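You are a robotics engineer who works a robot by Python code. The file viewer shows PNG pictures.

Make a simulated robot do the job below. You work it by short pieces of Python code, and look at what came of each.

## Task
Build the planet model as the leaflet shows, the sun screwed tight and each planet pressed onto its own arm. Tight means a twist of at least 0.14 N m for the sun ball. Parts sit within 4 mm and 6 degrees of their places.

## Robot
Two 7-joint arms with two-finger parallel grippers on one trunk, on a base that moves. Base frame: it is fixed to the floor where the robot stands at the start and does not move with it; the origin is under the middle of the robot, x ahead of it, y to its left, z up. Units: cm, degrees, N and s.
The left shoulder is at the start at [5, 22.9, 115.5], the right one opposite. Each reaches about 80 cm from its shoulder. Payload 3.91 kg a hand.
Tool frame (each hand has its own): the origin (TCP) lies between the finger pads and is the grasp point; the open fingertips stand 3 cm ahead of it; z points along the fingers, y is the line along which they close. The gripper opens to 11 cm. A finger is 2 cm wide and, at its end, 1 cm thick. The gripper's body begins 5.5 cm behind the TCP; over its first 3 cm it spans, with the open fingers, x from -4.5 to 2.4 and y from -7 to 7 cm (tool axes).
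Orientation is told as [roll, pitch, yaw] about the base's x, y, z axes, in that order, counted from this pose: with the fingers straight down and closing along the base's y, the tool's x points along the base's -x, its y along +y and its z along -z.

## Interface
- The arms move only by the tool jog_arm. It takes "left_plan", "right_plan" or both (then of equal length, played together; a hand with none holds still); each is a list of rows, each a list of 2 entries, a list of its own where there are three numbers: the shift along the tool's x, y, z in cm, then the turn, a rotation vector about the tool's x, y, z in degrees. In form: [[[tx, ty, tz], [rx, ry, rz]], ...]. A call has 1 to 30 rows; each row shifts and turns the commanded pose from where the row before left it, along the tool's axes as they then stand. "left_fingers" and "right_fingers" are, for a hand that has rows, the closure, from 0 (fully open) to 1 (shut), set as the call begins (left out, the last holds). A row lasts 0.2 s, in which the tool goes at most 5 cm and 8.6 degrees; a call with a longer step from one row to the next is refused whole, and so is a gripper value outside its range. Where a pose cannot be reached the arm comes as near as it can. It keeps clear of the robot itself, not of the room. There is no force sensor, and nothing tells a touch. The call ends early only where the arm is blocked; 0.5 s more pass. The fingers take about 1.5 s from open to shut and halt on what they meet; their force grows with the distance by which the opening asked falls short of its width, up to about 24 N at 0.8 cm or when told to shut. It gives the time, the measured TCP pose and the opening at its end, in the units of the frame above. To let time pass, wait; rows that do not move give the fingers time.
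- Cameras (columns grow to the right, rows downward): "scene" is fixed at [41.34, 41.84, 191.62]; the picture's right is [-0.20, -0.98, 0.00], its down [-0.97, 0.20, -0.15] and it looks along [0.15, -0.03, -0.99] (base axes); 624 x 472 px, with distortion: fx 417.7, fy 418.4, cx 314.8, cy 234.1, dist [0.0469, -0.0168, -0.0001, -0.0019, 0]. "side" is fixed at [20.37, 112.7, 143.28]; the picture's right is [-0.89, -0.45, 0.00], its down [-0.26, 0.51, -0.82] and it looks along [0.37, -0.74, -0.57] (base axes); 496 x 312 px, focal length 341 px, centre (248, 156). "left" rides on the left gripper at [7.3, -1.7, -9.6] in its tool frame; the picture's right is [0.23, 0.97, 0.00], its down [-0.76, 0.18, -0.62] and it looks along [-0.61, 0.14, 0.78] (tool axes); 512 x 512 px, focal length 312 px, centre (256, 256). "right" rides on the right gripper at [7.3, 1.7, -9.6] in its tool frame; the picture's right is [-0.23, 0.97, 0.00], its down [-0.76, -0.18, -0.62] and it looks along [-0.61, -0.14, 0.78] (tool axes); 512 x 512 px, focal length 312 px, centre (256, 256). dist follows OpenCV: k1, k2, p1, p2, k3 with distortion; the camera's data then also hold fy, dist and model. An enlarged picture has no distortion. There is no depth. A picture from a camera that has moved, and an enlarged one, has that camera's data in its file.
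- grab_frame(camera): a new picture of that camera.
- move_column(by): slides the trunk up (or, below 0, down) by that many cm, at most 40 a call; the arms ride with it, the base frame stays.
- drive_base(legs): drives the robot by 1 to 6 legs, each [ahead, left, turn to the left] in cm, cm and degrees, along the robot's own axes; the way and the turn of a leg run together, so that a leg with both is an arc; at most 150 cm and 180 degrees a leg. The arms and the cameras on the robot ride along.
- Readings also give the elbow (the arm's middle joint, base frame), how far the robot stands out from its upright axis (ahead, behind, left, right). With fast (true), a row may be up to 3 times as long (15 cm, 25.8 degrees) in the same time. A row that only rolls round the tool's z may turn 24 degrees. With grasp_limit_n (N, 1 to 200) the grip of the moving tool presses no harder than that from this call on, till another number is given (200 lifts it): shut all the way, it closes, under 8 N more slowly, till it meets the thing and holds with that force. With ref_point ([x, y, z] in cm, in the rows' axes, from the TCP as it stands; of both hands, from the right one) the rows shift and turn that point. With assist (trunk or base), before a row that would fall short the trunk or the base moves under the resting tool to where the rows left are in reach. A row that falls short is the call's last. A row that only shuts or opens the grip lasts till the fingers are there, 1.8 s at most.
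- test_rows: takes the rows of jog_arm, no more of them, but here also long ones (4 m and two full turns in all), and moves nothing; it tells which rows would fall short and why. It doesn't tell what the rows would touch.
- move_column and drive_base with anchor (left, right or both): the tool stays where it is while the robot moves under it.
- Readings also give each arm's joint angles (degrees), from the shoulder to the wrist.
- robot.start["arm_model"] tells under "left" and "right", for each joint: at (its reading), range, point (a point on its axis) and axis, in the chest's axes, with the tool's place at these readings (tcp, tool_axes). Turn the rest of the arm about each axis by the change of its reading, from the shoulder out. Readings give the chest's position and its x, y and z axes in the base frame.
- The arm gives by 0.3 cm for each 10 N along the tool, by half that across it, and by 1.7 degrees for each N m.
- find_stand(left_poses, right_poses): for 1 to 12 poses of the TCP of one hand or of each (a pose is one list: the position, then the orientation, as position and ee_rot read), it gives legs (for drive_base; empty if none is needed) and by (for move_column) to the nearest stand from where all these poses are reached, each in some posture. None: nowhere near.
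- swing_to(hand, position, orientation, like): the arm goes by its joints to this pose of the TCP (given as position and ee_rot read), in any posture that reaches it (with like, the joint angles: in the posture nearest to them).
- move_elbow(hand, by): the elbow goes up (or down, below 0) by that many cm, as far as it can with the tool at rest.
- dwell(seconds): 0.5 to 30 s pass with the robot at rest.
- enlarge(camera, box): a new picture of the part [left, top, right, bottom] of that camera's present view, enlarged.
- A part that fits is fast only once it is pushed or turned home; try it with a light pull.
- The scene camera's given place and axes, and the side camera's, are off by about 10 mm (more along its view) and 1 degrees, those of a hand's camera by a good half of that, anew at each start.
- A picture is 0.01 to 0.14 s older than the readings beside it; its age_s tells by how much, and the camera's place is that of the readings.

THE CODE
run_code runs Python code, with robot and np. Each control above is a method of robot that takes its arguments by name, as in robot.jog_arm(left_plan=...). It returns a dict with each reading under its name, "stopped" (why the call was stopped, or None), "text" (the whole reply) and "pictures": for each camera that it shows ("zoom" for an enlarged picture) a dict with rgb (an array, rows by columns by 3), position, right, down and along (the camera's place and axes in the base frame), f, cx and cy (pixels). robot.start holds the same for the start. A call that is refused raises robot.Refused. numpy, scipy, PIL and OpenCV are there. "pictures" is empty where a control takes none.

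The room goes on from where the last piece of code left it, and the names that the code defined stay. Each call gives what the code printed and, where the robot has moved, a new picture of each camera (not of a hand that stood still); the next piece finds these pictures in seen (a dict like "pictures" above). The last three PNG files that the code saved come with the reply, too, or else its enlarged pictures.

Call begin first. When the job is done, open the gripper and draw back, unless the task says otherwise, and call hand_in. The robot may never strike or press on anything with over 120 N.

Request:
begin()

```text
The code runs in /workdir/runs/start0.
time_s: 0.0
left_position: [37.75, 43.63, 104.1]
left_ee_rot: [0.0, 0.1, 0.0]
left_opening: 10.99
left_joint angles: [42.1, 75.4, -19.8, 107.0, 85.8, -115.2, 23.8]
left_elbow: [12.17, 52.6, 110.33]
right_position: [41.65, 1.01, 105.42]
right_ee_rot: [0.0, 0.0, 0.0]
right_opening: 10.99
right_joint angles: [87.8, 10.8, -71.2, 93.5, -91.1, 108.5, -97.8]
right_elbow: [35.73, -26.8, 114.86]
trunk travel left (down, up): [-37.5, 12.8]
robot x, y, heading: [-0.1, -0.05, -0.1]
stands out: [46.1, 29.5, 59.3, 32.9]
chest position: [0.0, -0.07, 115.52]
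chest axes: [[1.0, 0.0, 0.0], [0.0, 1.0, 0.0], [0.0, 0.0, 1.0]]
at 0 s; pictures: scene, right, left, side
```

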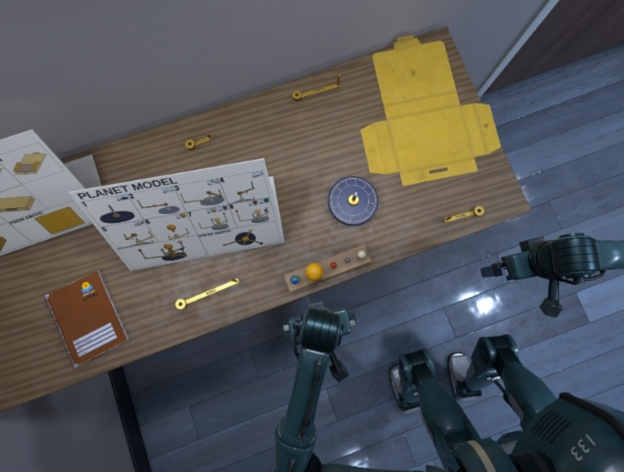

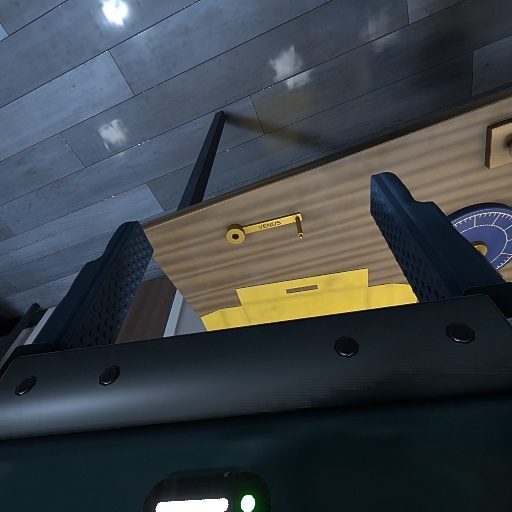

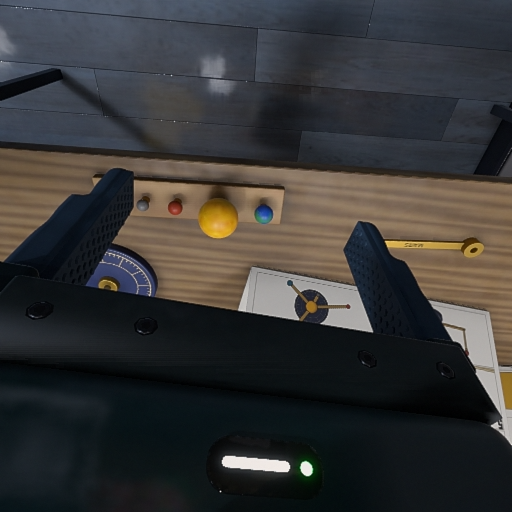

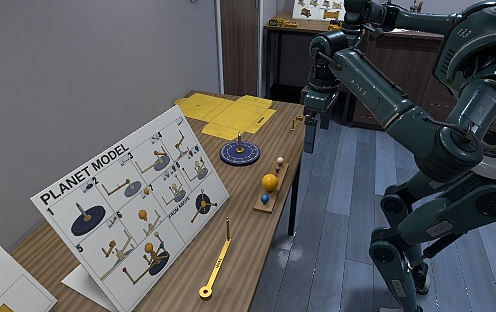

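```python
from PIL import Image
def save(p,name):
    Image.fromarray(np.asarray(p['rgb']).astype(np.uint8)).save(name)
r=robot.enlarge(camera='scene',box=[65,150,295,280]); save(r['pictures']['zoom'],'a.png')
print(r['text']); print({k:v for k,v in r['pictures']['zoom'].items() if k!='rgb'}, r['pictures']['zoom']['rgb'].shape)
r=robot.enlarge(camera='side',box=[25,100,235,312]); save(r['pictures']['zoom'],'b.png')
print(robot.start.keys()); print(robot.start['arm_model'])
```

```text
2.76 times; it has an f, cx and cy of its own
{'position': array([ 41.34,  41.84, 191.62]), 'right': array([-0.2005, -0.9797,  0.    ]), 'down': array([-0.9688,  0.1982, -0.1487]), 'along': array([ 0.1457, -0.0298, -0.9889]), 'f': 1154.6, 'cx': 678.3, 'cy': 288.0, 'age_s': 0.051} (471, 624, 3)
dict_keys(['stopped', 'text', 'time_s', 'left_position', 'left_ee_rot', 'left_opening', 'left_joint angles', 'left_elbow', 'right_position', 'right_ee_rot', 'right_opening', 'right_joint angles', 'right_elbow', 'trunk travel left (down, up)', 'robot x, y, heading', 'stands out', 'chest position', 'chest axes', 'pictures', 'arm_model'])
{'left': {'at': [42.09, 75.38, -19.8, 107.03, 85.85, -115.17, 23.8], 'range': [[-66.0, 170.0], [-23.0, 147.0], [-147.0, 147.0], [2.0, 144.0], [-164.0, 164.0], [-115.0, 115.0], [-172.0, 172.0]], 'point': [[5.0, 16.46, 0.0], [5.0, 22.9, 0.0], [6.57, 31.9, -1.74], [12.08, 52.73, -5.03], [20.89, 51.02, -1.08], [37.78, 43.57, 7.6], [37.78, 43.57, 2.1]], 'axis': [[0.0, -1.0, 0.0], [0.7421, 0.0, 0.6703], [-0.1691, -0.9676, 0.1873], [0.3589, -0.2374, -0.9027], [-0.8281, 0.3651, -0.4253], [-0.4035, -0.915, 0.0], [0.0, 0.0, 1.0]], 'slides': [False, False, False, False, False, False, False], 'tcp': [37.78, 43.57, -11.4], 'tool_axes': [[-1.0, -0.0002, 0.0], [-0.0002, 1.0, 0.0], [0.0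, 0.0, -1.0]]}, 'right': {'at': [87.83, 10.79, -71.22, 93.55, -91.06, 108.47, -97.77], 'range': [[-66.0, 170.0], [-23.0, 147.0], [-147.0, 147.0], [2.0, 144.0], [-164.0, 164.0], [-115.0, 115.0], [-172.0, 172.0]], 'point': [[5.0, -16.46, 0.0], [5.0, -22.9, 0.0], [14.13, -24.64, -0.35], [35.81, -26.84, -0.52], [39.02, -18.08, 2.48], [41.64, 1.09, 8.94], [41.64, 1.09, 3.44]], 'axis': [[0.0, -1.0, 0.0], [-0.0379, 0.0, -0.9993], [0.9816, -0.1872, -0.0372], [-0.0244, -0.3163, 0.9484], [0.1282, 0.9398, 0.3167], [-0.9908, 0.1351, 0.0001], [-0.0001, 0.0, -1.0]], 'slides': [False, False, False, False, False, False, False], 'tcp': [41.64, 1.09, -10.06], 'tool_axes': [[-1.0, 0.0, 0.0001], [0.0, 1.0, 0.0], [-0.0001, 0.0, -1.0]]}}
at 0 s; pictures: a.png, b.png
```

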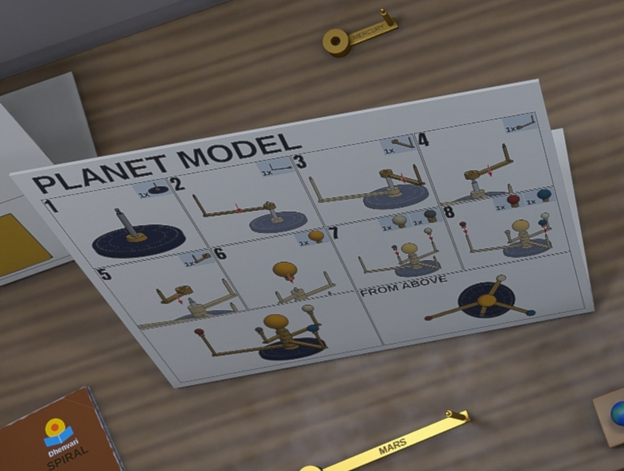

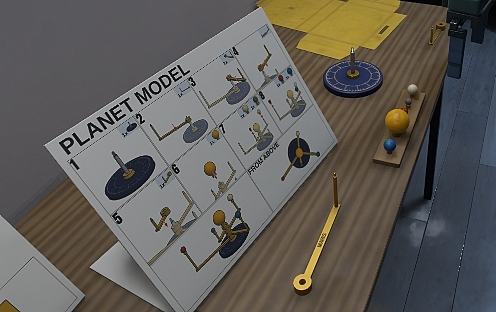

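```python
def zoom(cam,box,name=None):
    r=robot.enlarge(camera=cam,box=box); p=r['pictures']['zoom']
    if name: save(p,name)
    return p
z1=zoom('scene',[75,180,179,258],'a.png')
z2=zoom('scene',[170,165,274,243],'b.png')
z3=zoom('scene',[120,210,290,280],'c.png')
```

```text
at 0 s; pictures: a.png, b.png, c.png
```

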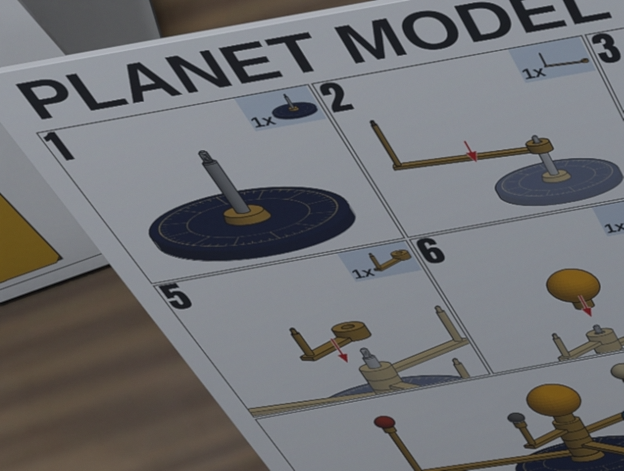

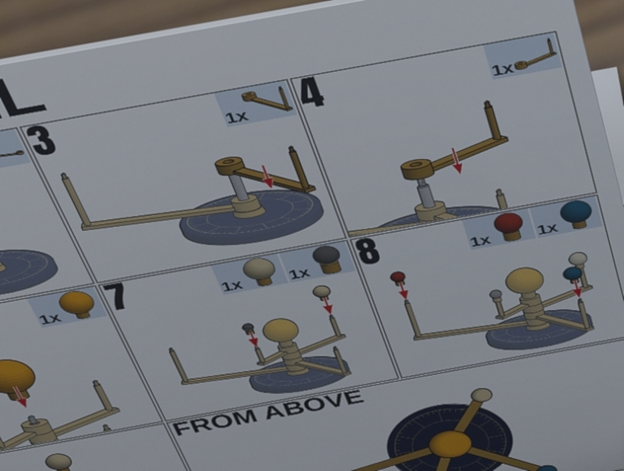

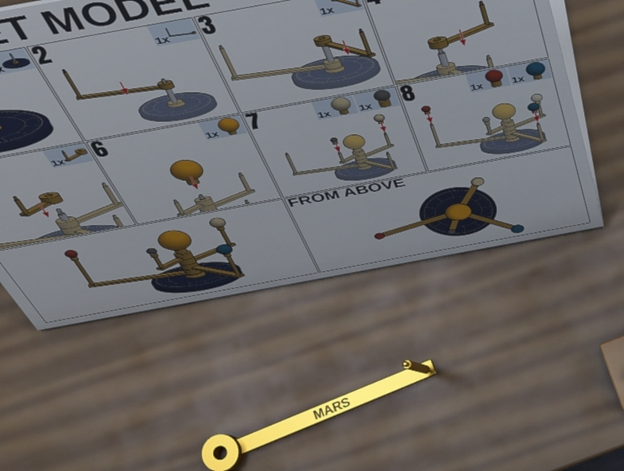

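```python
z4=zoom('scene',[205,210,285,270],'a.png')
z5=zoom('scene',[315,170,395,230],'b.png')
z6=zoom('scene',[278,230,382,308],'c.png')
```

```text
at 0 s; pictures: a.png, b.png, c.png
```

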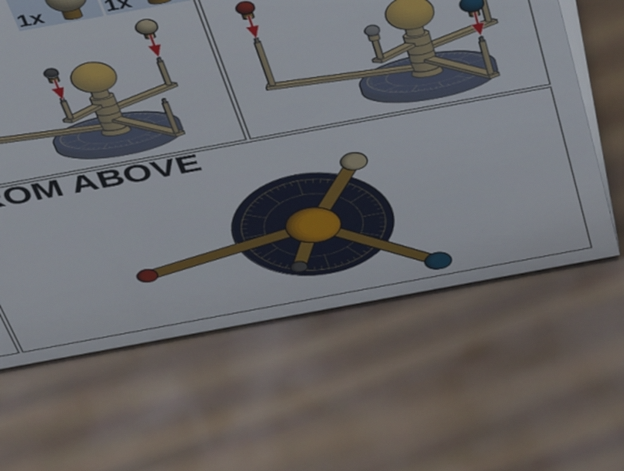

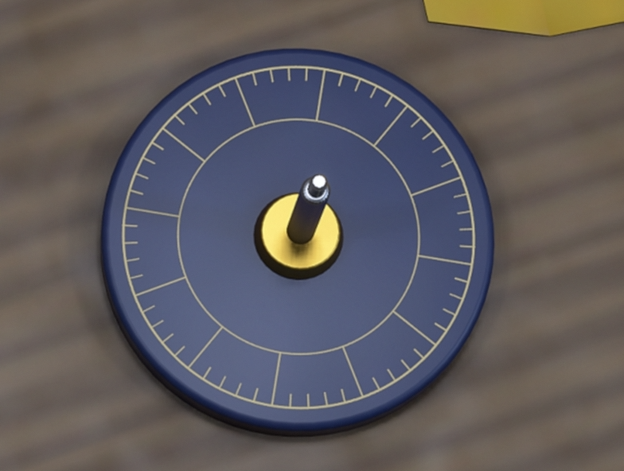

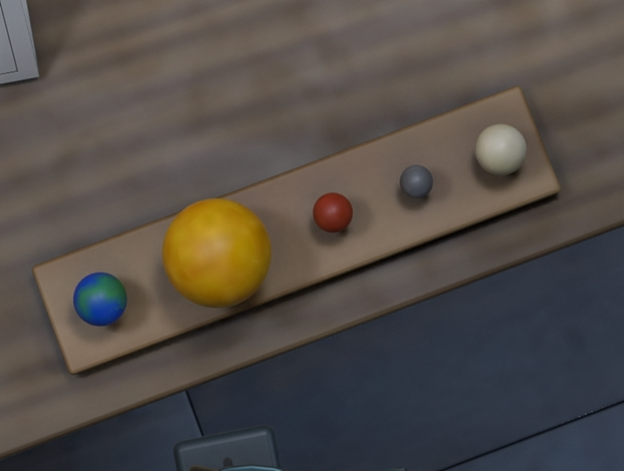

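```python
s1=zoom('side',[200,122,283,174],'a.png')
s2=zoom('side',[225,150,325,215],'b.png')
s3=zoom('side',[150,175,240,232],'c.png')
```

```text
at 0 s; pictures: a.png, b.png, c.png
```

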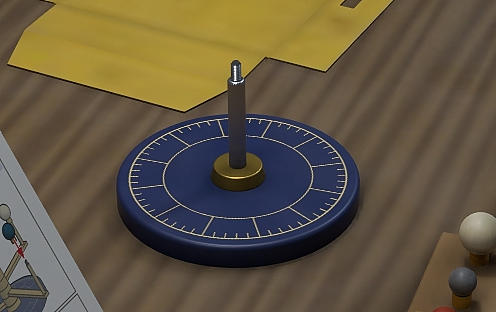

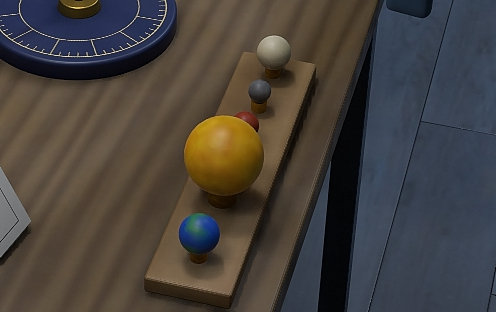

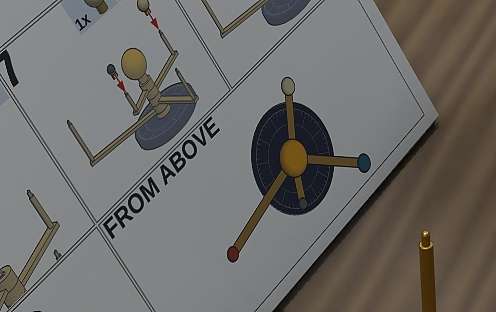

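```python
e1=zoom('scene',[280,60,360,120],'a.png')
e2=zoom('scene',[425,180,505,240],'b.png')
e3=zoom('scene',[160,110,240,170],'c.png')
for k,p in robot.start['pictures'].items(): print(k,{a:b for a,b in p.items() if a!='rgb'})
```

```text
scene {'position': array([ 41.34,  41.84, 191.62]), 'right': array([-0.2005, -0.9797,  0.    ]), 'down': array([-0.9688,  0.1982, -0.1487]), 'along': array([ 0.1457, -0.0298, -0.9889]), 'f': 417.7, 'cx': 314.8, 'cy': 234.1, 'fy': 418.4, 'dist': array([ 0.0469, -0.0168, -0.0001, -0.0019,  0.    ]), 'model': 'radial', 'age_s': 0.051}
right {'position': array([ 34.52,   2.91, 115.16]), 'right': array([ 0.2258,  0.9741, -0.0018]), 'down': array([ 0.7624, -0.1757,  0.6229]), 'along': array([ 0.6064, -0.142 , -0.7823]), 'f': 311.5, 'cx': 256.0, 'cy': 256.0, 'age_s': 0.036}
left {'position': array([ 30.45,  41.96, 113.51]), 'right': array([-2.275e-01,  9.738e-01, -6.000e-04]), 'down': array([0.7621, 0.1784, 0.6224]), 'along': array([ 0.6063,  0.1411, -0.7827]), 'f': 311.5, 'cx': 256.0, 'cy': 256.0, 'age_s': 0.046}
side {'position': array([ 20.37, 112.7 , 143.28]), 'right': array([-0.8936, -0.4489,  0.    ]), 'down': array([-0.255 ,  0.5075, -0.8231]), 'along': array([ 0.3695, -0.7355, -0.5679]), 'f': 341.3, 'cx': 248.0, 'cy': 156.0, 'age_s': 0.051}
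at 0 s; pictures: a.png, b.png, c.png
```

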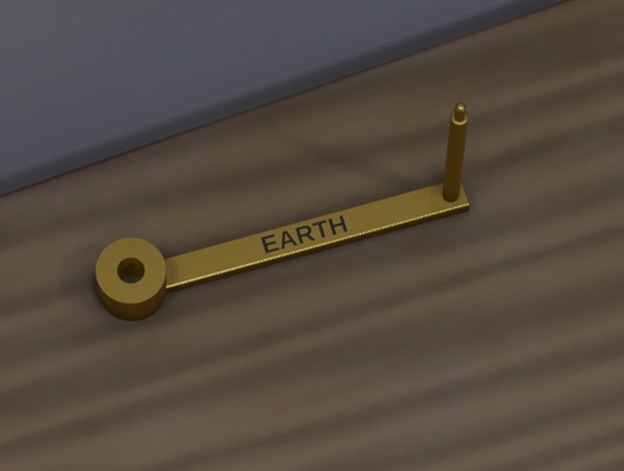

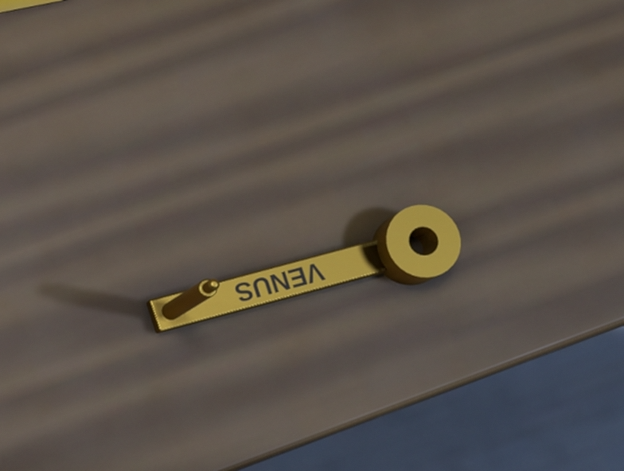

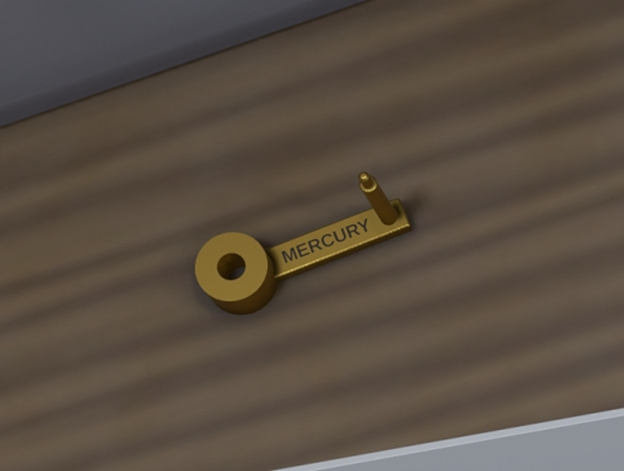

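```python
import cv2
from scipy.spatial.transform import Rotation as Rot
from scipy.optimize import least_squares
np.set_printoptions(precision=3,suppress=True,linewidth=150)
def ray(p,u,v):
    if 'dist' in p:
        K=np.array([[p['f'],0,p['cx']],[0,p['fy'],p['cy']],[0,0,1.]])
        x,y=cv2.undistortPoints(np.array([[[u,v]]],float),K,np.array(p['dist'],float))[0,0]
    else:
        x=(u-p['cx'])/p['f']; y=(v-p['cy'])/p['f']
    d=np.array(p['along'])+x*np.array(p['right'])+y*np.array(p['down'])
    return np.array(p['position'],float),d/np.linalg.norm(d)
def onz(p,u,v,z):
    o,d=ray(p,u,v); return o+d*(z-o[2])/d[2]
def tri(*obs):
    A=np.zeros((3,3));b=np.zeros(3);R=[ray(*o) for o in obs]
    for o,d in R:
        M=np.eye(3)-np.outer(d,d);A+=M;b+=M@o
    X=np.linalg.solve(A,b)
    return X,np.array([np.linalg.norm(np.cross(X-o,d)) for o,d in R])
def proj(p,X):
    v=np.array(X)-p['position']; z=v@p['along']; x=v@p['right']/z; y=v@p['down']/z
    if 'dist' in p:
        k1,k2,p1,p2,k3=p['dist']; r2=x*x+y*y; s=1+k1*r2+k2*r2*r2
        x,y=x*s+2*p1*x*y+p2*(r2+2*x*x), y*s+p1*(r2+2*y*y)+2*p2*x*y
        return np.array([p['cx']+p['f']*x,p['cy']+p['fy']*y])
    return np.array([p['cx']+p['f']*x,p['cy']+p['f']*y])
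P0=robot.start['pictures']
print('post tip',tri((z5,318,182),(s1,236,62)))
print('collar',tri((z5,299,231),(s1,238,165)))
print('sun',tri((z6,217,252),(s2,224,155),(P0['left'],218,217)))
print('earth',tri((z6,100,299),(s2,199,233),(P0['left'],264,213)))
print('mercury',tri((z6,416,181),(s2,260,91),(P0['left'],143,205)))
print('venus',tri((z6,501,149),(s2,274,52)))
print('mars hub',tri((z3,220,453),(P0['side'],205,292),(P0['left'],474,249)))
print('venus hub',tri((e2,423,240),(P0['right'],235,236)))
print('table corner',tri((P0['scene'],530,210),(P0['right'],143,223)))
for n,uv in dict(c1=(530,210),c2=(0,411),b1=(446,27),b2=(100,155),lf1=(131,270),lf2=(285,242),lf3=(281,176)).items(): print(n,onz(P0['scene'],*uv,75))
print('leaf top L',tri((P0['scene'],68,192),(P0['side'],30,198)))
print('leaf top R',tri((P0['scene'],265,158),(P0['side'],176,105)))
print('leaf bot R',tri((P0['scene'],285,242),(P0['side'],228,196)))
```

```text
post tip (array([66.139, 26.26 , 85.251]), array([0.74, 0.74]))
collar (array([66.089, 26.289, 78.416]), array([0.752, 0.752]))
sun (array([48.75 , 41.56 , 82.291]), array([1.319, 0.706, 1.124]))
earth (array([47.887, 46.921, 80.745]), array([1.294, 0.715, 1.118]))
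mercury (array([50.237, 32.417, 80.401]), array([1.485, 0.65 , 1.298]))
venus (array([50.627, 27.466, 79.368]), array([0.764, 0.764]))
mars hub (array([47.956, 77.547, 78.527]), array([1.232, 0.616, 1.214]))
venus hub (array([54.566, -4.375, 84.793]), array([0.033, 0.033]))
table corner (array([ 52.352, -17.419,  81.673]), array([1.303, 1.303]))
c1 [ 53.059 -22.594  75.   ]
c2 [ 29.543 127.257  75.   ]
b1 [112.218 -13.035  75.   ]
b2 [93.247 93.948 75.   ]
lf1 [58.883 89.979 75.   ]
lf2 [58.005 46.989 75.   ]
lf3 [77.016 44.469 75.   ]
leaf top L (array([ 74.24 ,  89.411, 103.148]), array([0.47, 0.47]))
leaf top R (array([ 74.097,  46.936, 102.437]), array([0.803, 0.803]))
leaf bot R (array([58.683, 47.314, 76.676]), array([0.99, 0.99]))
at 0 s; pictures: none, as the robot has not moved
```

```python
for n,(p,u,v,z) in dict(earth_hub=(e1,131,270,77.5),earth_end=(e1,452,197,76.5),venus_hub=(e2,423,240,77.5),venus_end=(e2,170,312,76.5),merc_hub=(e3,231,266,77.5),merc_end=(e3,389,217,76.5),mars_hub=(z3,220,453,77.5),mars_end=(z3,424,371,76.5),bL=(z5,102,238,77.5),bR=(z5,494,238,77.5),hubL=(e2,385,240,77.5),hubR=(e2,461,240,77.5),holeL=(e2,409,240,77.5),holeR=(e2,438,240,77.5),postL=(z5,287,232,79),postR=(z5,313,232,79)).items(): print(n,onz(p,u,v,z))
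z7=zoom('scene',[0,60,320,300],'a.png')
z8=zoom('side',[0,80,300,312],'b.png')
print(robot.find_stand(left_poses=[[66,26,82,0,0,9],[48,77,80,0,0,9],[48,47,82,0,0,9]],right_poses=[[66,26,82,0,0,9],[55,-9,80,0,0,9]])['text'])
print(robot.find_stand(left_poses=[[93,66,80,0,0,9]])['text'])
print(robot.find_stand(left_poses=[[98,36,80,0,0,9]])['text'])
```

```text
earth_hub [99.106 35.32  77.5  ]
earth_end [100.058  22.87   76.5  ]
venus_hub [55.482 -7.567 77.5  ]
venus_end [54.883  1.481 76.5  ]
merc_hub [90.549 67.928 77.5  ]
merc_end [91.673 62.201 76.5  ]
mars_hub [46.85  77.397 77.5  ]
mars_end [49.78  62.073 76.5  ]
bL [66.739 32.848 77.5  ]
bR [63.925 19.101 77.5  ]
hubL [55.751 -6.251 77.5  ]
hubR [55.213 -8.883 77.5  ]
holeL [55.581 -7.082 77.5  ]
holeR [55.376 -8.087 77.5  ]
postL [65.307 26.518 79.   ]
postR [65.122 25.618 79.   ]
legs: [[22.5, 15.0, 0.0], [0.0, 0.0, 15.0]]
by: 0.0
legs: [[22.5, 45.0, 0.0], [0.0, 0.0, -60.0]]
by: -10.0
legs: [[30.0, 15.0, 0.0], [0.0, 0.0, -60.0]]
by: -30.0
at 0 s; pictures: scene, side, a.png, b.png
```

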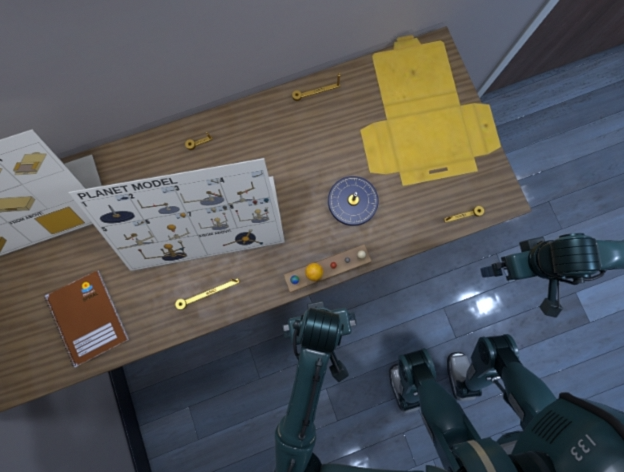

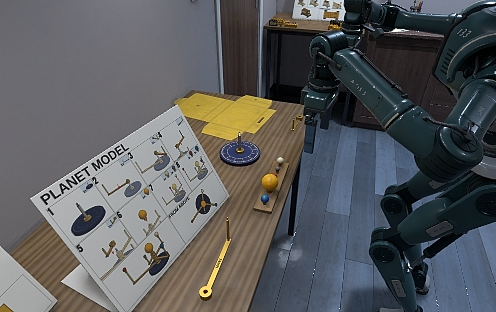

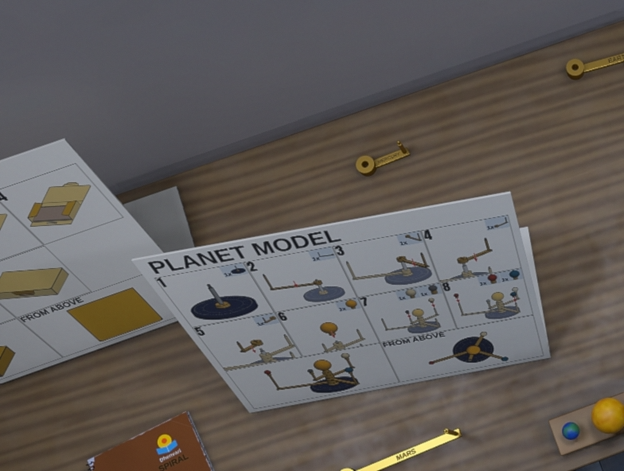

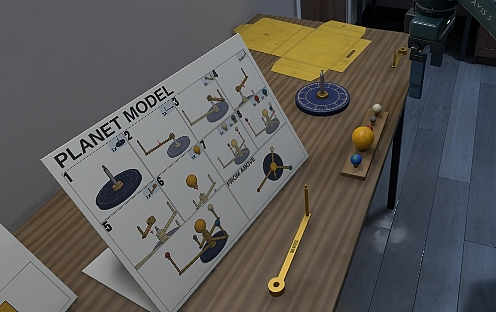

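```python
z9=zoom('scene',[370,282,624,472],'a.png')
z10=zoom('side',[250,0,496,312],'b.png')
Image.open('b.png').resize((992,624),Image.LANCZOS).save('b.png')
Image.fromarray(P0['side']['rgb']).resize((1488,936),Image.LANCZOS).save('c.png')
```

```text
at 0 s; pictures: a.png, b.png, c.png
```

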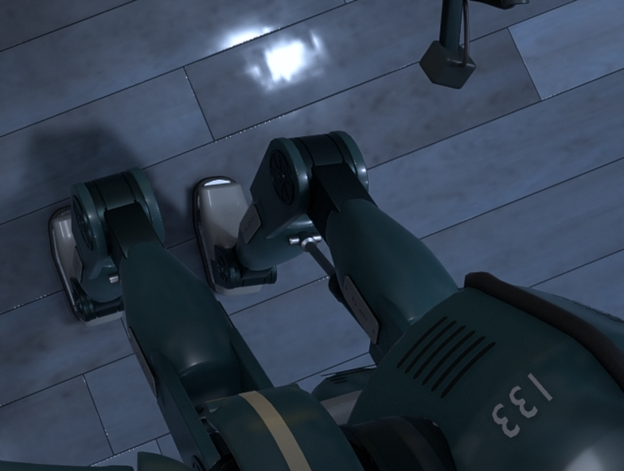

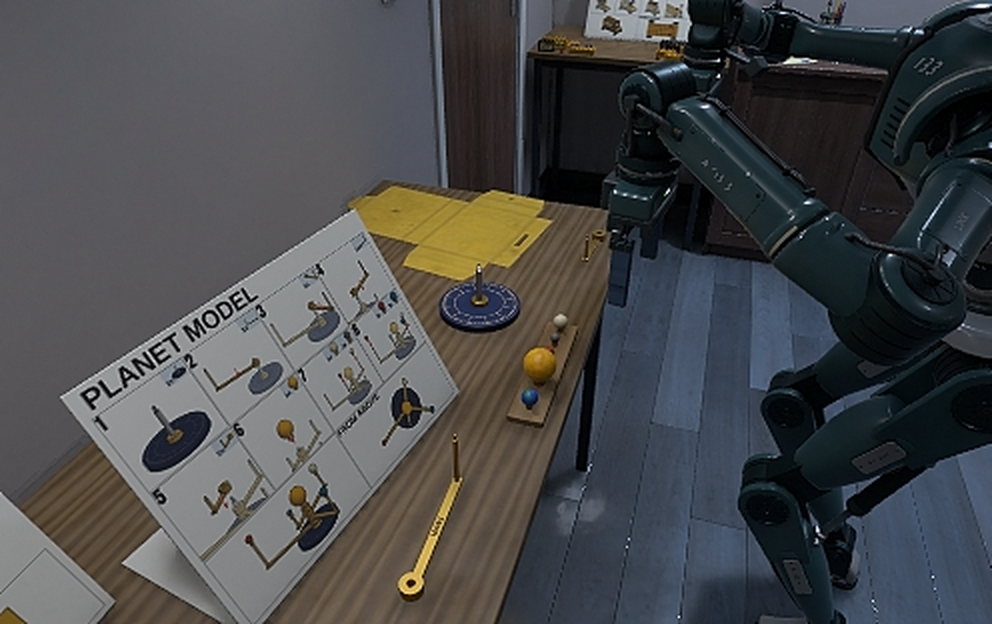

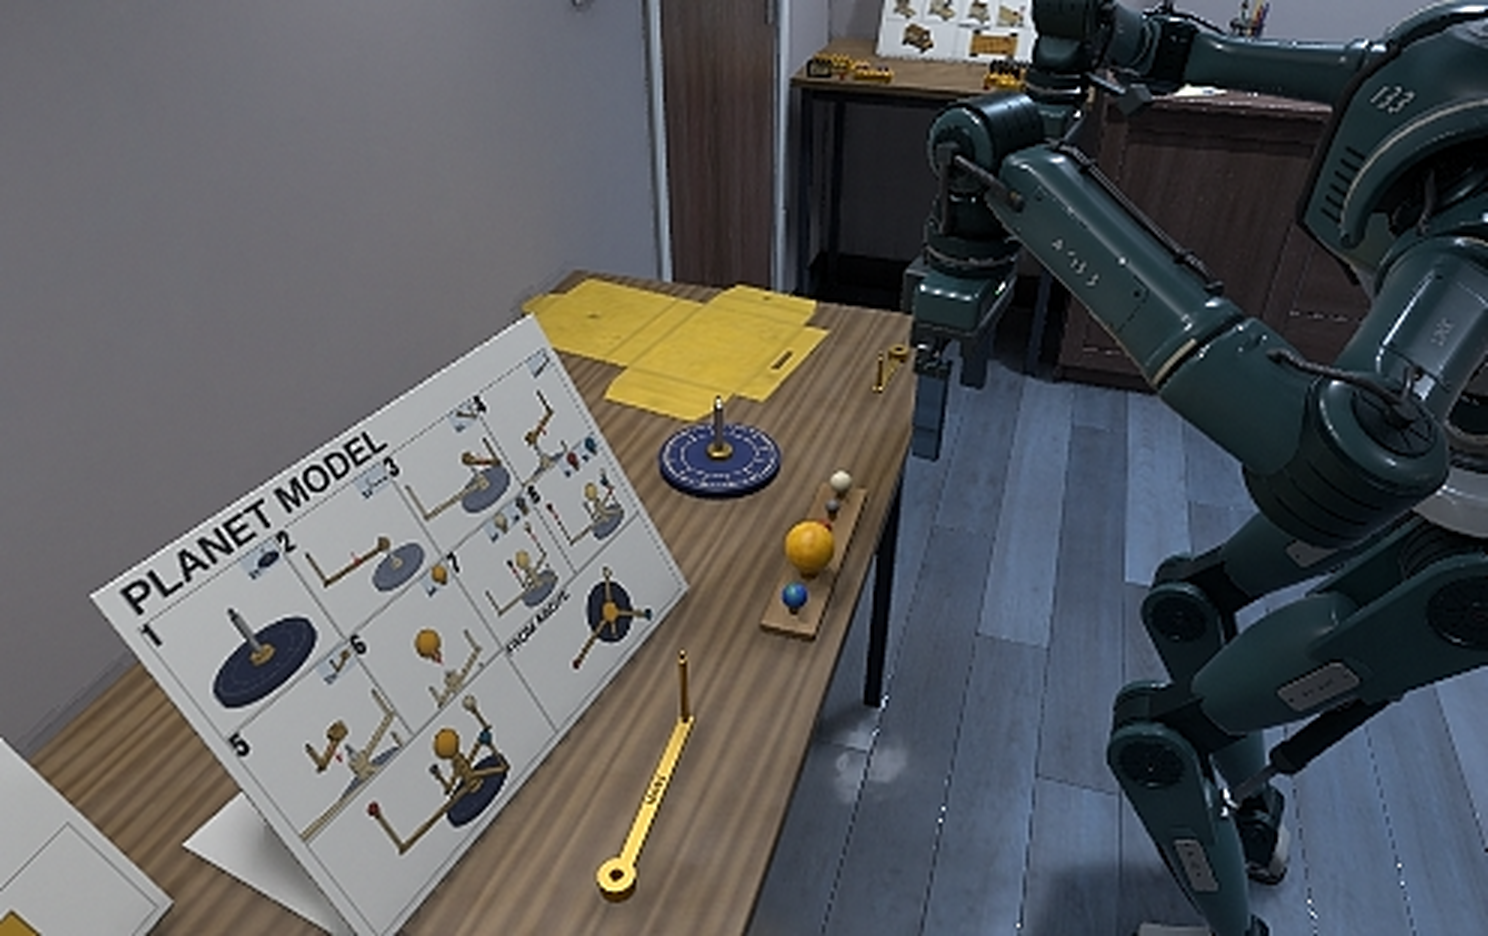

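```python
R0=np.diag([-1.,1,-1])
def Rof(rpy): return Rot.from_euler('xyz',rpy,degrees=True).as_matrix()@R0
def rpyof(R): return Rot.from_matrix(R@R0).as_euler('xyz',degrees=True)
ST=dict(robot.start)
def upd(r):
    for k,v in r.items():
        if k not in('pictures',): ST[k]=v
    if r.get('stopped'): print('STOPPED:',r['stopped'])
    return r
def pose(h): return np.array(ST[h+'_position'],float),Rof(ST[h+'_ee_rot'])
def show():
    print('t',ST['time_s'],'base',ST['robot x, y, heading'],'chest',ST['chest position'],'out',ST['stands out'])
    for h in('left','right'): print(' ',h,ST[h+'_position'],ST[h+'_ee_rot'],'open',ST[h+'_opening'],'q',ST[h+'_joint angles'],'elb',ST[h+'_elbow'])
AM=robot.start['arm_model']
def fk(h,q,cp=None,cR=None):
    m=AM[h]; cp=np.array(ST['chest position'] if cp is None else cp,float); cR=np.array(ST['chest axes']).T if cR is None else cR
    R=np.eye(3);t=np.zeros(3);pts=[]
    for i in range(7):
        a=np.array(m['axis'][i]);a=a/np.linalg.norm(a);p=np.array(m['point'][i])
        pts.append(cp+cR@(R@p+t))
        Ri=Rot.from_rotvec(a*np.radians(q[i]-m['at'][i])).as_matrix()
        t=R@(p-Ri@p)+t;R=R@Ri
    return cp+cR@(R@np.array(m['tcp'])+t),cR@R@np.array(m['tool_axes']).T,np.array(pts)
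def ik(h,p,R,q0,cp=None,cR=None,elbz=None,mar=3):
    rg=np.array(AM[h]['range']);lo=rg[:,0]+mar;hi=rg[:,1]-mar
    q0=np.clip(np.array(q0,float),lo+.01,hi-.01)
    def f(q):
        pp,RR,pts=fk(h,q,cp,cR)
        e=[pp-p,np.degrees(Rot.from_matrix(RR@R.T).as_rotvec())*.5,0.002*(q-q0)]
        if elbz is not None: e.append([0.03*(pts[3][2]-elbz)])
        return np.concatenate(e)
    s=least_squares(f,q0,bounds=(lo,hi)); return s.x,np.linalg.norm(s.fun[:6])
def Rz(d): return Rot.from_euler('z',d,degrees=True).as_matrix()
def mkrows(p0,Ra,wps,step=3.,ang=6.,nmin=1):
    rows=[];p=np.array(p0,float);R=Ra.copy()
    for (p1,R1) in wps:
        p1=np.array(p1,float); rv=Rot.from_matrix(R.T@R1).as_rotvec(); a=np.degrees(np.linalg.norm(rv))
        n=max(nmin,int(np.ceil(np.linalg.norm(p1-p)/step)),int(np.ceil(a/ang)))
        d=(p1-p)/n; dR=Rot.from_rotvec(rv/n).as_matrix()
        for i in range(n):
            rows.append([[float(x) for x in R.T@d],[float(x) for x in np.degrees(rv/n)]]); R=R@dR
        p=p1
    return rows
def jog(h,rows,fingers=None,**kw):
    r=None
    for i in range(0,len(rows),30):
        a={h+'_plan':rows[i:i+30]}
        if fingers is not None: a[h+'_fingers']=fingers
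        r=upd(robot.jog_arm(**a,**kw))
        if r.get('stopped'): print(r['text']); break
    return r
def goto(h,p=None,R=None,step=3.,ang=6.,fingers=None,via=(),**kw):
    p0,Ra=pose(h); p=p0 if p is None else np.array(p,float); R=Ra if R is None else R
    r=jog(h,mkrows(p0,Ra,list(via)+[(p,R)],step,ang),fingers,**kw)
    p1,R1=pose(h); e=np.linalg.norm(p1-p); a=np.degrees(Rot.from_matrix(R1@R.T).magnitude())
    if e>.25 or a>1: print('goto off by',p1-p,a)
    return r
def test(h,p,R,via=()):
    p0,Ra=pose(h); return robot.test_rows(**{h+'_plan':mkrows(p0,Ra,list(via)+[(p,R)],1000,1000)})['text']
ZR=[[0,0,0],[0,0,0]]
print('knees',tri((z9,90,212),(P0['side'],1150/3,762/3)),tri((z9,283,172),(P0['side'],1172/3,617/3)))
print('chest',tri((z9,468,275),(P0['side'],1300/3,215/3)))
r=upd(robot.drive_base(legs=[[19.5,19,0],[0,0,9]])); print(r['text']); show()
for h in('left','right'): print(fk(h,ST[h+'_joint angles'])[0])
```

```text
knees (array([12.582, 15.87 , 42.035]), array([0.49, 0.49])) (array([ 13.337, -10.951,  43.557]), array([1.096, 1.096]))
chest (array([ 14.494,  -0.937, 105.952]), array([0.481, 0.481]))
time_s: 3.1
left_position: [49.75, 67.8, 104.17]
left_ee_rot: [0.1, -0.1, 9.2]
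left_opening: 10.99
left_joint angles: [42.1, 75.4, -19.8, 107.0, 85.9, -115.1, 23.8]
left_elbow: [23.01, 72.65, 110.31]
right_position: [60.24, 26.52, 105.39]
right_ee_rot: [0.0, 0.0, 9.2]
right_opening: 10.99
right_joint angles: [87.8, 10.8, -71.2, 93.5, -91.1, 108.5, -97.8]
right_elbow: [58.96, -1.79, 115.0]
trunk travel left (down, up): [-37.5, 12.8]
robot x, y, heading: [19.14, 18.78, 9.2]
stands out: [46.1, 29.5, 59.3, 32.9]
chest position: [19.45, 18.82, 115.43]
chest axes: [[0.9872, 0.1594, 0.0], [-0.1594, 0.9872, 0.0002], [0.0, -0.0002, 1.0]]
t 3.1 base [19.14, 18.78, 9.2] chest [19.45, 18.82, 115.43] out [46.1, 29.5, 59.3, 32.9]
  left [49.75, 67.8, 104.17] [0.1, -0.1, 9.2] open 10.99 q [42.1, 75.4, -19.8, 107.0, 85.9, -115.1, 23.8] elb [23.01, 72.65, 110.31]
  right [60.24, 26.52, 105.39] [0.0, 0.0, 9.2] open 10.99 q [87.8, 10.8, -71.2, 93.5, -91.1, 108.5, -97.8] elb [58.96, -1.79, 115.0]
[ 49.817  67.858 104.048]
[ 60.417  26.521 105.36 ]
at 3 s; pictures: scene, right, left, side
```

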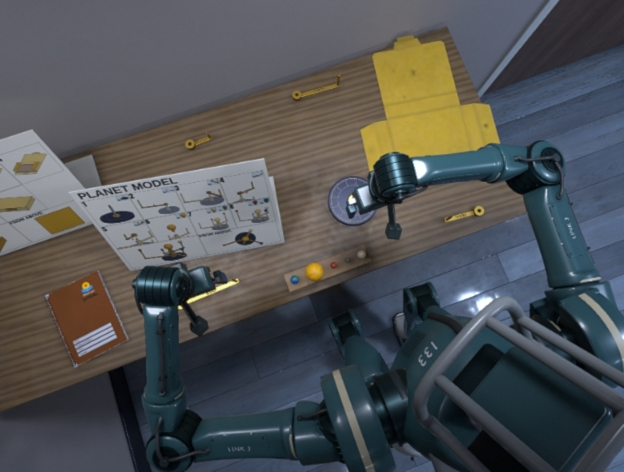

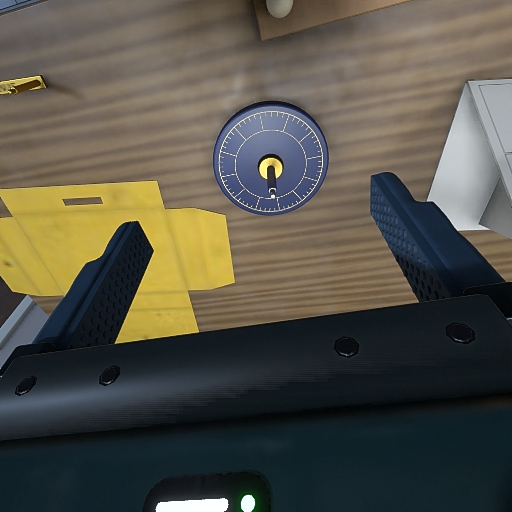

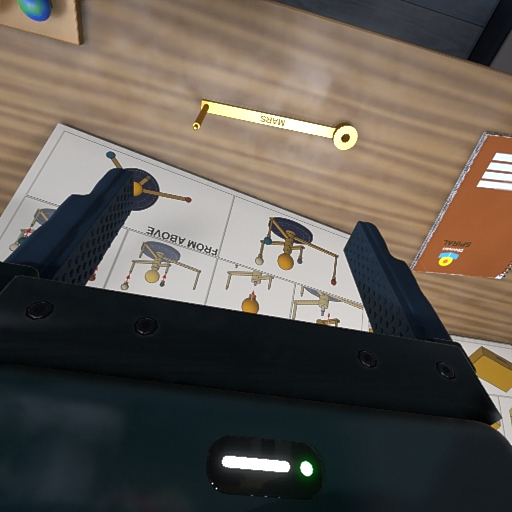

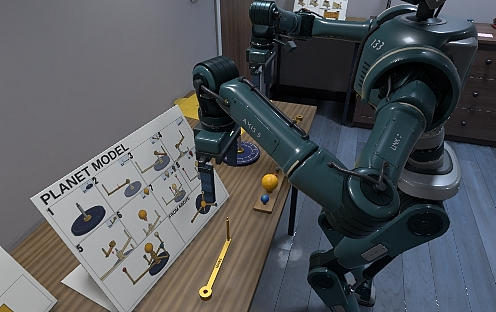

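```python
print(test('left',[50,66,100],Rof([0,-42,5])))
r=goto('left',[50,66,100],Rof([0,-42,5])); show()
Lf=robot.grab_frame(camera='left')['pictures']['left']
```

```text
every row is in reach
t 5.0 base [19.14, 18.79, 9.2] chest [19.45, 18.84, 115.42] out [46.1, 29.5, 58.3, 32.9]
  left [49.87, 65.92, 99.92] [-0.2, -42.2, 5.3] open 10.99 q [38.8, 114.9, -55.0, 132.8, 69.7, -29.4, 37.5] elb [9.63, 69.78, 125.06]
  right [60.22, 26.56, 105.39] [0.0, 0.0, 9.2] open 10.99 q [87.8, 10.8, -71.2, 93.5, -91.0, 108.5, -97.8] elb [58.96, -1.79, 115.0]
at 5 s; pictures: scene, left, side
```

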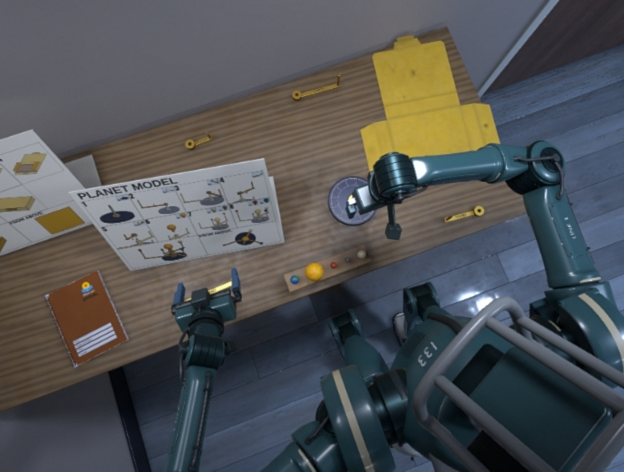

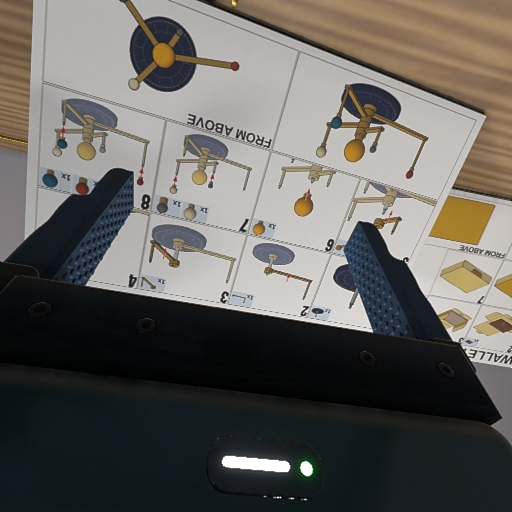

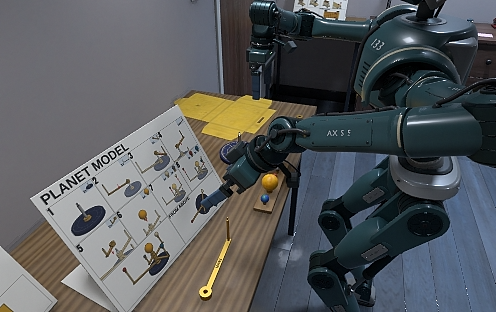

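```python
r=goto('left',[50,62,99],Rof([0,-28,0])); show()
Lf2=robot.grab_frame(camera='left')['pictures']['left']
def rect(p,name,y0,y1,s0,s1,sc=24):
    # leaflet plane: approx
    A=np.array([58.7,47.3,76.7]);B=np.array([74.1,46.9,102.4]);up=(B-A)/np.linalg.norm(B-A);ey=np.array([0,1.,0])
    ys=np.arange(y1,y0,-1/sc);ss=np.arange(s1,s0,-1/sc)
    X=A+ys[None,:,None]*ey+ss[:,None,None]*up-p['position']
    z=X@p['along'];u=p['cx']+p['f']*(X@p['right'])/z;v=p['cy']+p['f']*(X@p['down'])/z
    im=cv2.remap(p['rgb'],u.astype('f4'),v.astype('f4'),cv2.INTER_CUBIC);Image.fromarray(im).save(name);return im
c=proj(Lf2,[61.5,58,81.5]);print(c)
za=zoom('left',[int(c[0]-115),max(0,int(c[1]-115)),int(c[0]+115),max(0,int(c[1]-115))+230]); rect(za,'a.png',-2,23,-1,13,40)
c=proj(Lf2,[61.5,78,81.5]);print(c)
zb=zoom('left',[int(c[0]-100),max(0,int(c[1]-100)),min(512,int(c[0]+100)),max(0,int(c[1]-100))+200]); rect(zb,'b.png',19,44,-1,13,40)
```

```text
t 6.1 base [19.14, 18.79, 9.2] chest [19.44, 18.83, 115.42] out [46.1, 29.5, 59.9, 32.9]
  left [50.08, 62.08, 98.91] [0.0, -27.8, -0.1] open 10.99 q [32.7, 105.3, -39.5, 131.6, 82.8, -52.0, 28.2] elb [13.51, 71.5, 122.28]
  right [60.21, 26.56, 105.4] [0.0, 0.0, 9.2] open 10.99 q [87.8, 10.8, -71.2, 93.5, -91.1, 108.5, -97.8] elb [58.96, -1.79, 115.0]
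[208.24  123.697]
[404.768 169.761]
at 6 s; pictures: scene, left, side, a.png, b.png
```

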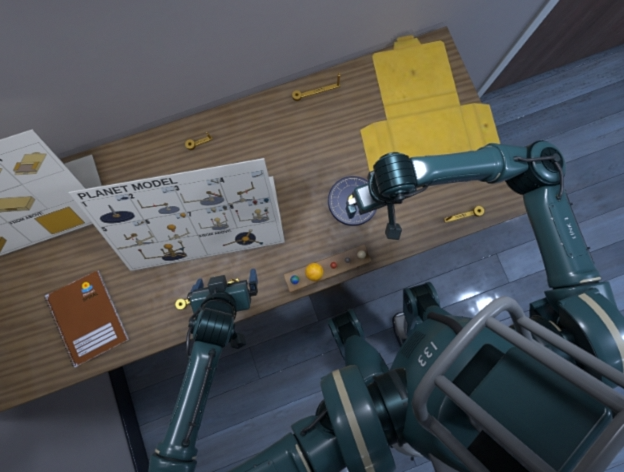

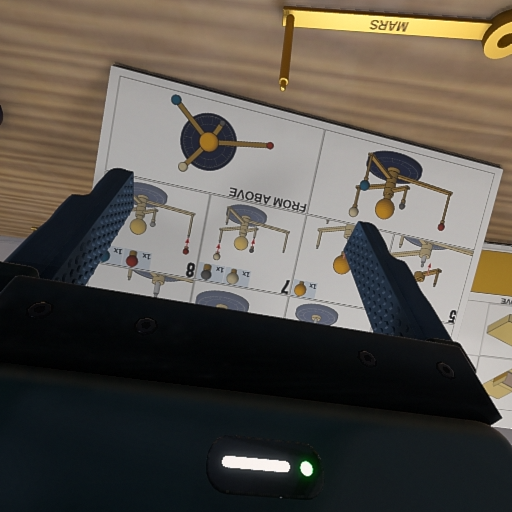

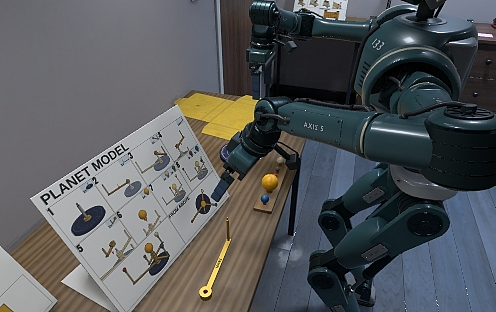

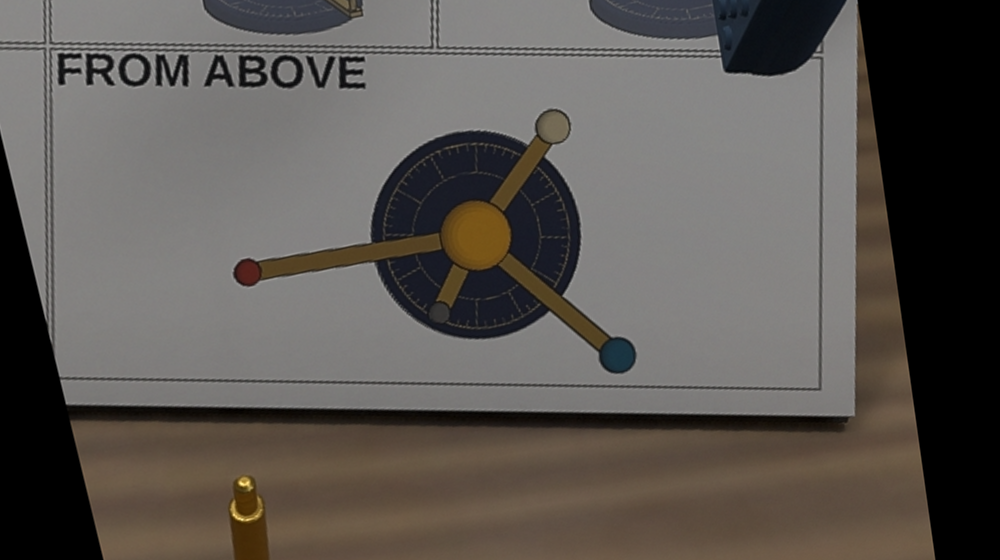

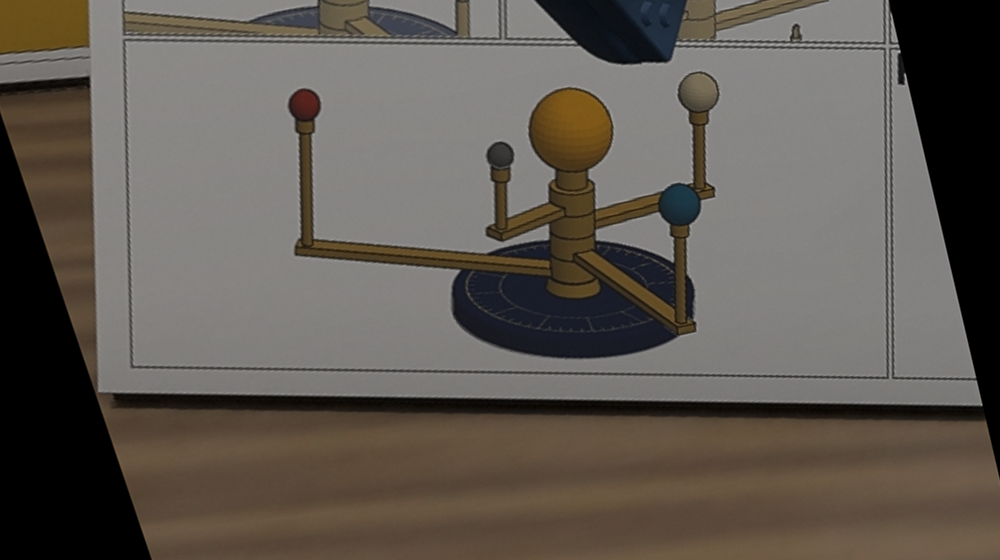

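```python
def camframe(p):
    M=np.array([p['right'],p['down'],p['along']],float).T
    U,_,Vt=np.linalg.svd(M); return np.array(p['position'],float),U@Vt
NOM={}
for h in('left','right'):
    sg=-1 if h=='left' else 1
    t=np.array([7.3,1.7*sg,-9.6]); p=P0[h]; c,M=camframe(p); Rt=Rof(robot.start[h+'_ee_rot'])
    print(h,Rt.T@(c-np.array(robot.start[h+'_position'])));print(Rt.T@M)
    NOM[h]=(Rt.T@(c-np.array(robot.start[h+'_position'])),Rt.T@M)
def lookpose(h,X,R,d,uv=(256,130)):
    t,M=NOM[h]; v=np.array([(uv[0]-256)/311.5,(uv[1]-256)/311.5,1]);v/=np.linalg.norm(v)
    return np.array(X)-R@(t+M@v*d)
def shot(h,X=None,half=None,rad=None,name=None):
    if X is None: p=robot.grab_frame(camera=h)['pictures'][h]
    else:
        g=robot.grab_frame(camera=h)['pictures'][h]; gc=cor(dict(g,hand=h)); c=proj(gc,X)
        if half is None: half=rad*g['f']/((np.array(X)-gc['position'])@gc['along'])
        half=int(min(256,max(half,43))); c=np.clip(np.round(c),half,512-half).astype(int)
        p=zoom(h,[int(c[0]-half),int(c[1]-half),int(c[0]+half),int(c[1]+half)])
    p=dict(p,hand=h,tcp=pose(h),q=list(ST[h+'_joint angles']),opening=ST[h+'_opening'])
    if name: save(p,name)
    return p
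HE={'left':np.zeros(6),'right':np.zeros(6)}
def cor(p,he=None):
    he=HE[p['hand']] if he is None else he
    c,M=camframe(p); M2=M@Rot.from_rotvec(np.radians(he[3:6])).as_matrix()
    q=dict(p); q.update(position=c+M@he[:3],right=M2[:,0],down=M2[:,1],along=M2[:,2]); return q
D=np.array([65.6,26.1,77.3])
plan=[([0,0,9],33,(256,140)),([0,0,45],28,(256,140)),([0,-20,70],27,(256,130)),([0,15,40],30,(256,200)),([0,-25,20],28,(256,110)),([20,0,0],30,(256,140)),([0,0,-30],28,(256,150)),([0,-15,-20],34,(200,110)),([-15,0,20],27,(280,140))]
for rpy,d,uv in plan:
    R=Rof(rpy);p=lookpose('right',D,R,d,uv);q,e=ik('right',p,R,ST['right_joint angles']);print(rpy,p,q.round(),round(e,2))
```

```text
left [ 7.316 -1.67  -9.397]
[[ 0.227 -0.761 -0.608]
 [ 0.974  0.178  0.141]
 [ 0.001 -0.624  0.782]]
right [ 7.13  1.9  -9.74]
[[-0.226 -0.762 -0.606]
 [ 0.974 -0.176 -0.142]
 [ 0.002 -0.623  0.782]]
[0, 0, 9] [62.717 26.118 98.927] [  82.   13.  -76.   92.  -97.  102. -103.] 0.0
[0, 0, 45] [64.579 25.235 94.174] [  80.   15.  -81.   89. -100.   96. -143.] 0.0
[0, -20, 70] [63.721 20.576 92.361] [  73.   35.  -80.  110. -107.   75. -167.] 0.0
[0, 15, 40] [63.05  25.737 95.14 ] [  80.    7.  -79.   77.  -92.  108. -140.] 0.0
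[0, -25, 20] [59.477 23.46  93.501] [  77.   23.  -87.  120. -126.   92.  -96.] 0.0
[20, 0, 0] [63.662 19.917 95.03 ] [  68.   34.  -68.  108. -100.   84. -102.] 0.0
[0, 0, -30] [63.949 27.377 93.916] [  77.   11.  -77.   87. -104.   99.  -67.] 0.0
[0, -15, -20] [62.543 32.784 99.619] [  86.   -2.  -81.   84. -109.  104.  -69.] 0.0
[-15, 0, 20] [63.449 27.773 93.102] [  82.    3.  -88.   81. -104.  104. -114.] 0.0
at 6 s; pictures: none, as the robot has not moved
```

```python
CMD={h:pose(h) for h in('left','right')}
def applyrows(P,rows):
    p,R=P[0].copy(),P[1].copy()
    for t,w in rows: p=p+R@np.array(t,float); R=R@Rot.from_rotvec(np.radians(w)).as_matrix()
    return p,R
def dev(h):
    p,R=pose(h); return p-CMD[h][0],np.degrees(Rot.from_matrix(R@CMD[h][1].T).as_rotvec())
def go(h,p=None,R=None,step=3.,ang=6.,fingers=None,via=(),pad=0,**kw):
    p0,Ra=CMD[h]; p=p0 if p is None else np.array(p,float); R=Ra if R is None else R
    rows=mkrows(p0,Ra,list(via)+[(p,R)],step,ang)+[ZR]*pad
    r=jog(h,rows,fingers,**kw); CMD[h]=(p.copy(),R.copy())
    e,a=dev(h)
    if r.get('stopped') or np.linalg.norm(e)>.5 or np.linalg.norm(a)>1.5: print('!! go off by',e,a,r['text'][:300])
    return r
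CAL={'right':[],'left':[]}
for i,(rpy,d,uv) in enumerate(plan):
    R=Rof(rpy);p=lookpose('right',D,R,d,uv)
    r=go('right',p,R,pad=2)
    s=shot('right',D,rad=8.5); s['cmd']=CMD['right']; CAL['right'].append(s); print(i,dev('right'),ST['chest position'])
    if r.get('stopped'): break
def sheet(ims,name,n=3,sz=340):
    ims=[cv2.resize(np.asarray(i),(sz,sz),interpolation=cv2.INTER_AREA) for i in ims]
    while len(ims)%n: ims.append(ims[0]*0)
    Image.fromarray(np.vstack([np.hstack(ims[i:i+n]) for i in range(0,len(ims),n)])).save(name)
sheet([s['rgb'] for s in CAL['right']],'a.png')
```

```text
0 (array([ 0.043, -0.068,  0.123]), array([0. , 0. , 0.2])) [19.37, 18.82, 115.56]
1 (array([ 0.201, -0.155,  0.046]), array([-0.071,  0.212, -0.   ])) [19.39, 18.83, 115.56]
2 (array([ 0.109, -0.096, -0.021]), array([-0.126, -0.054, -0.234])) [19.39, 18.83, 115.56]
3 (array([ 0.15 , -0.017,  0.   ]), array([ 0.138, -0.015, -0.026])) [19.45, 18.83, 115.3]
4 (array([ 0.223, -0.09 ,  0.099]), array([ 0.034, -0.094, -0.2  ])) [19.45, 18.85, 115.3]
5 (array([ 0.218, -0.047,  0.19 ]), array([ 0.3, -0. , -0.1])) [19.44, 18.84, 115.3]
6 (array([0.131, 0.153, 0.154]), array([-0.236, -0.21 ,  0.2  ])) [19.45, 18.82, 115.3]
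7 (array([ 0.107,  0.056, -0.019]), array([-0.125, -0.061, -0.126])) [19.46, 18.82, 115.3]
8 (array([0.251, 0.027, 0.028]), array([0.282, 0.103, 0.2  ])) [19.45, 18.84, 115.3]
at 22 s; pictures: scene, right, side, a.png
```

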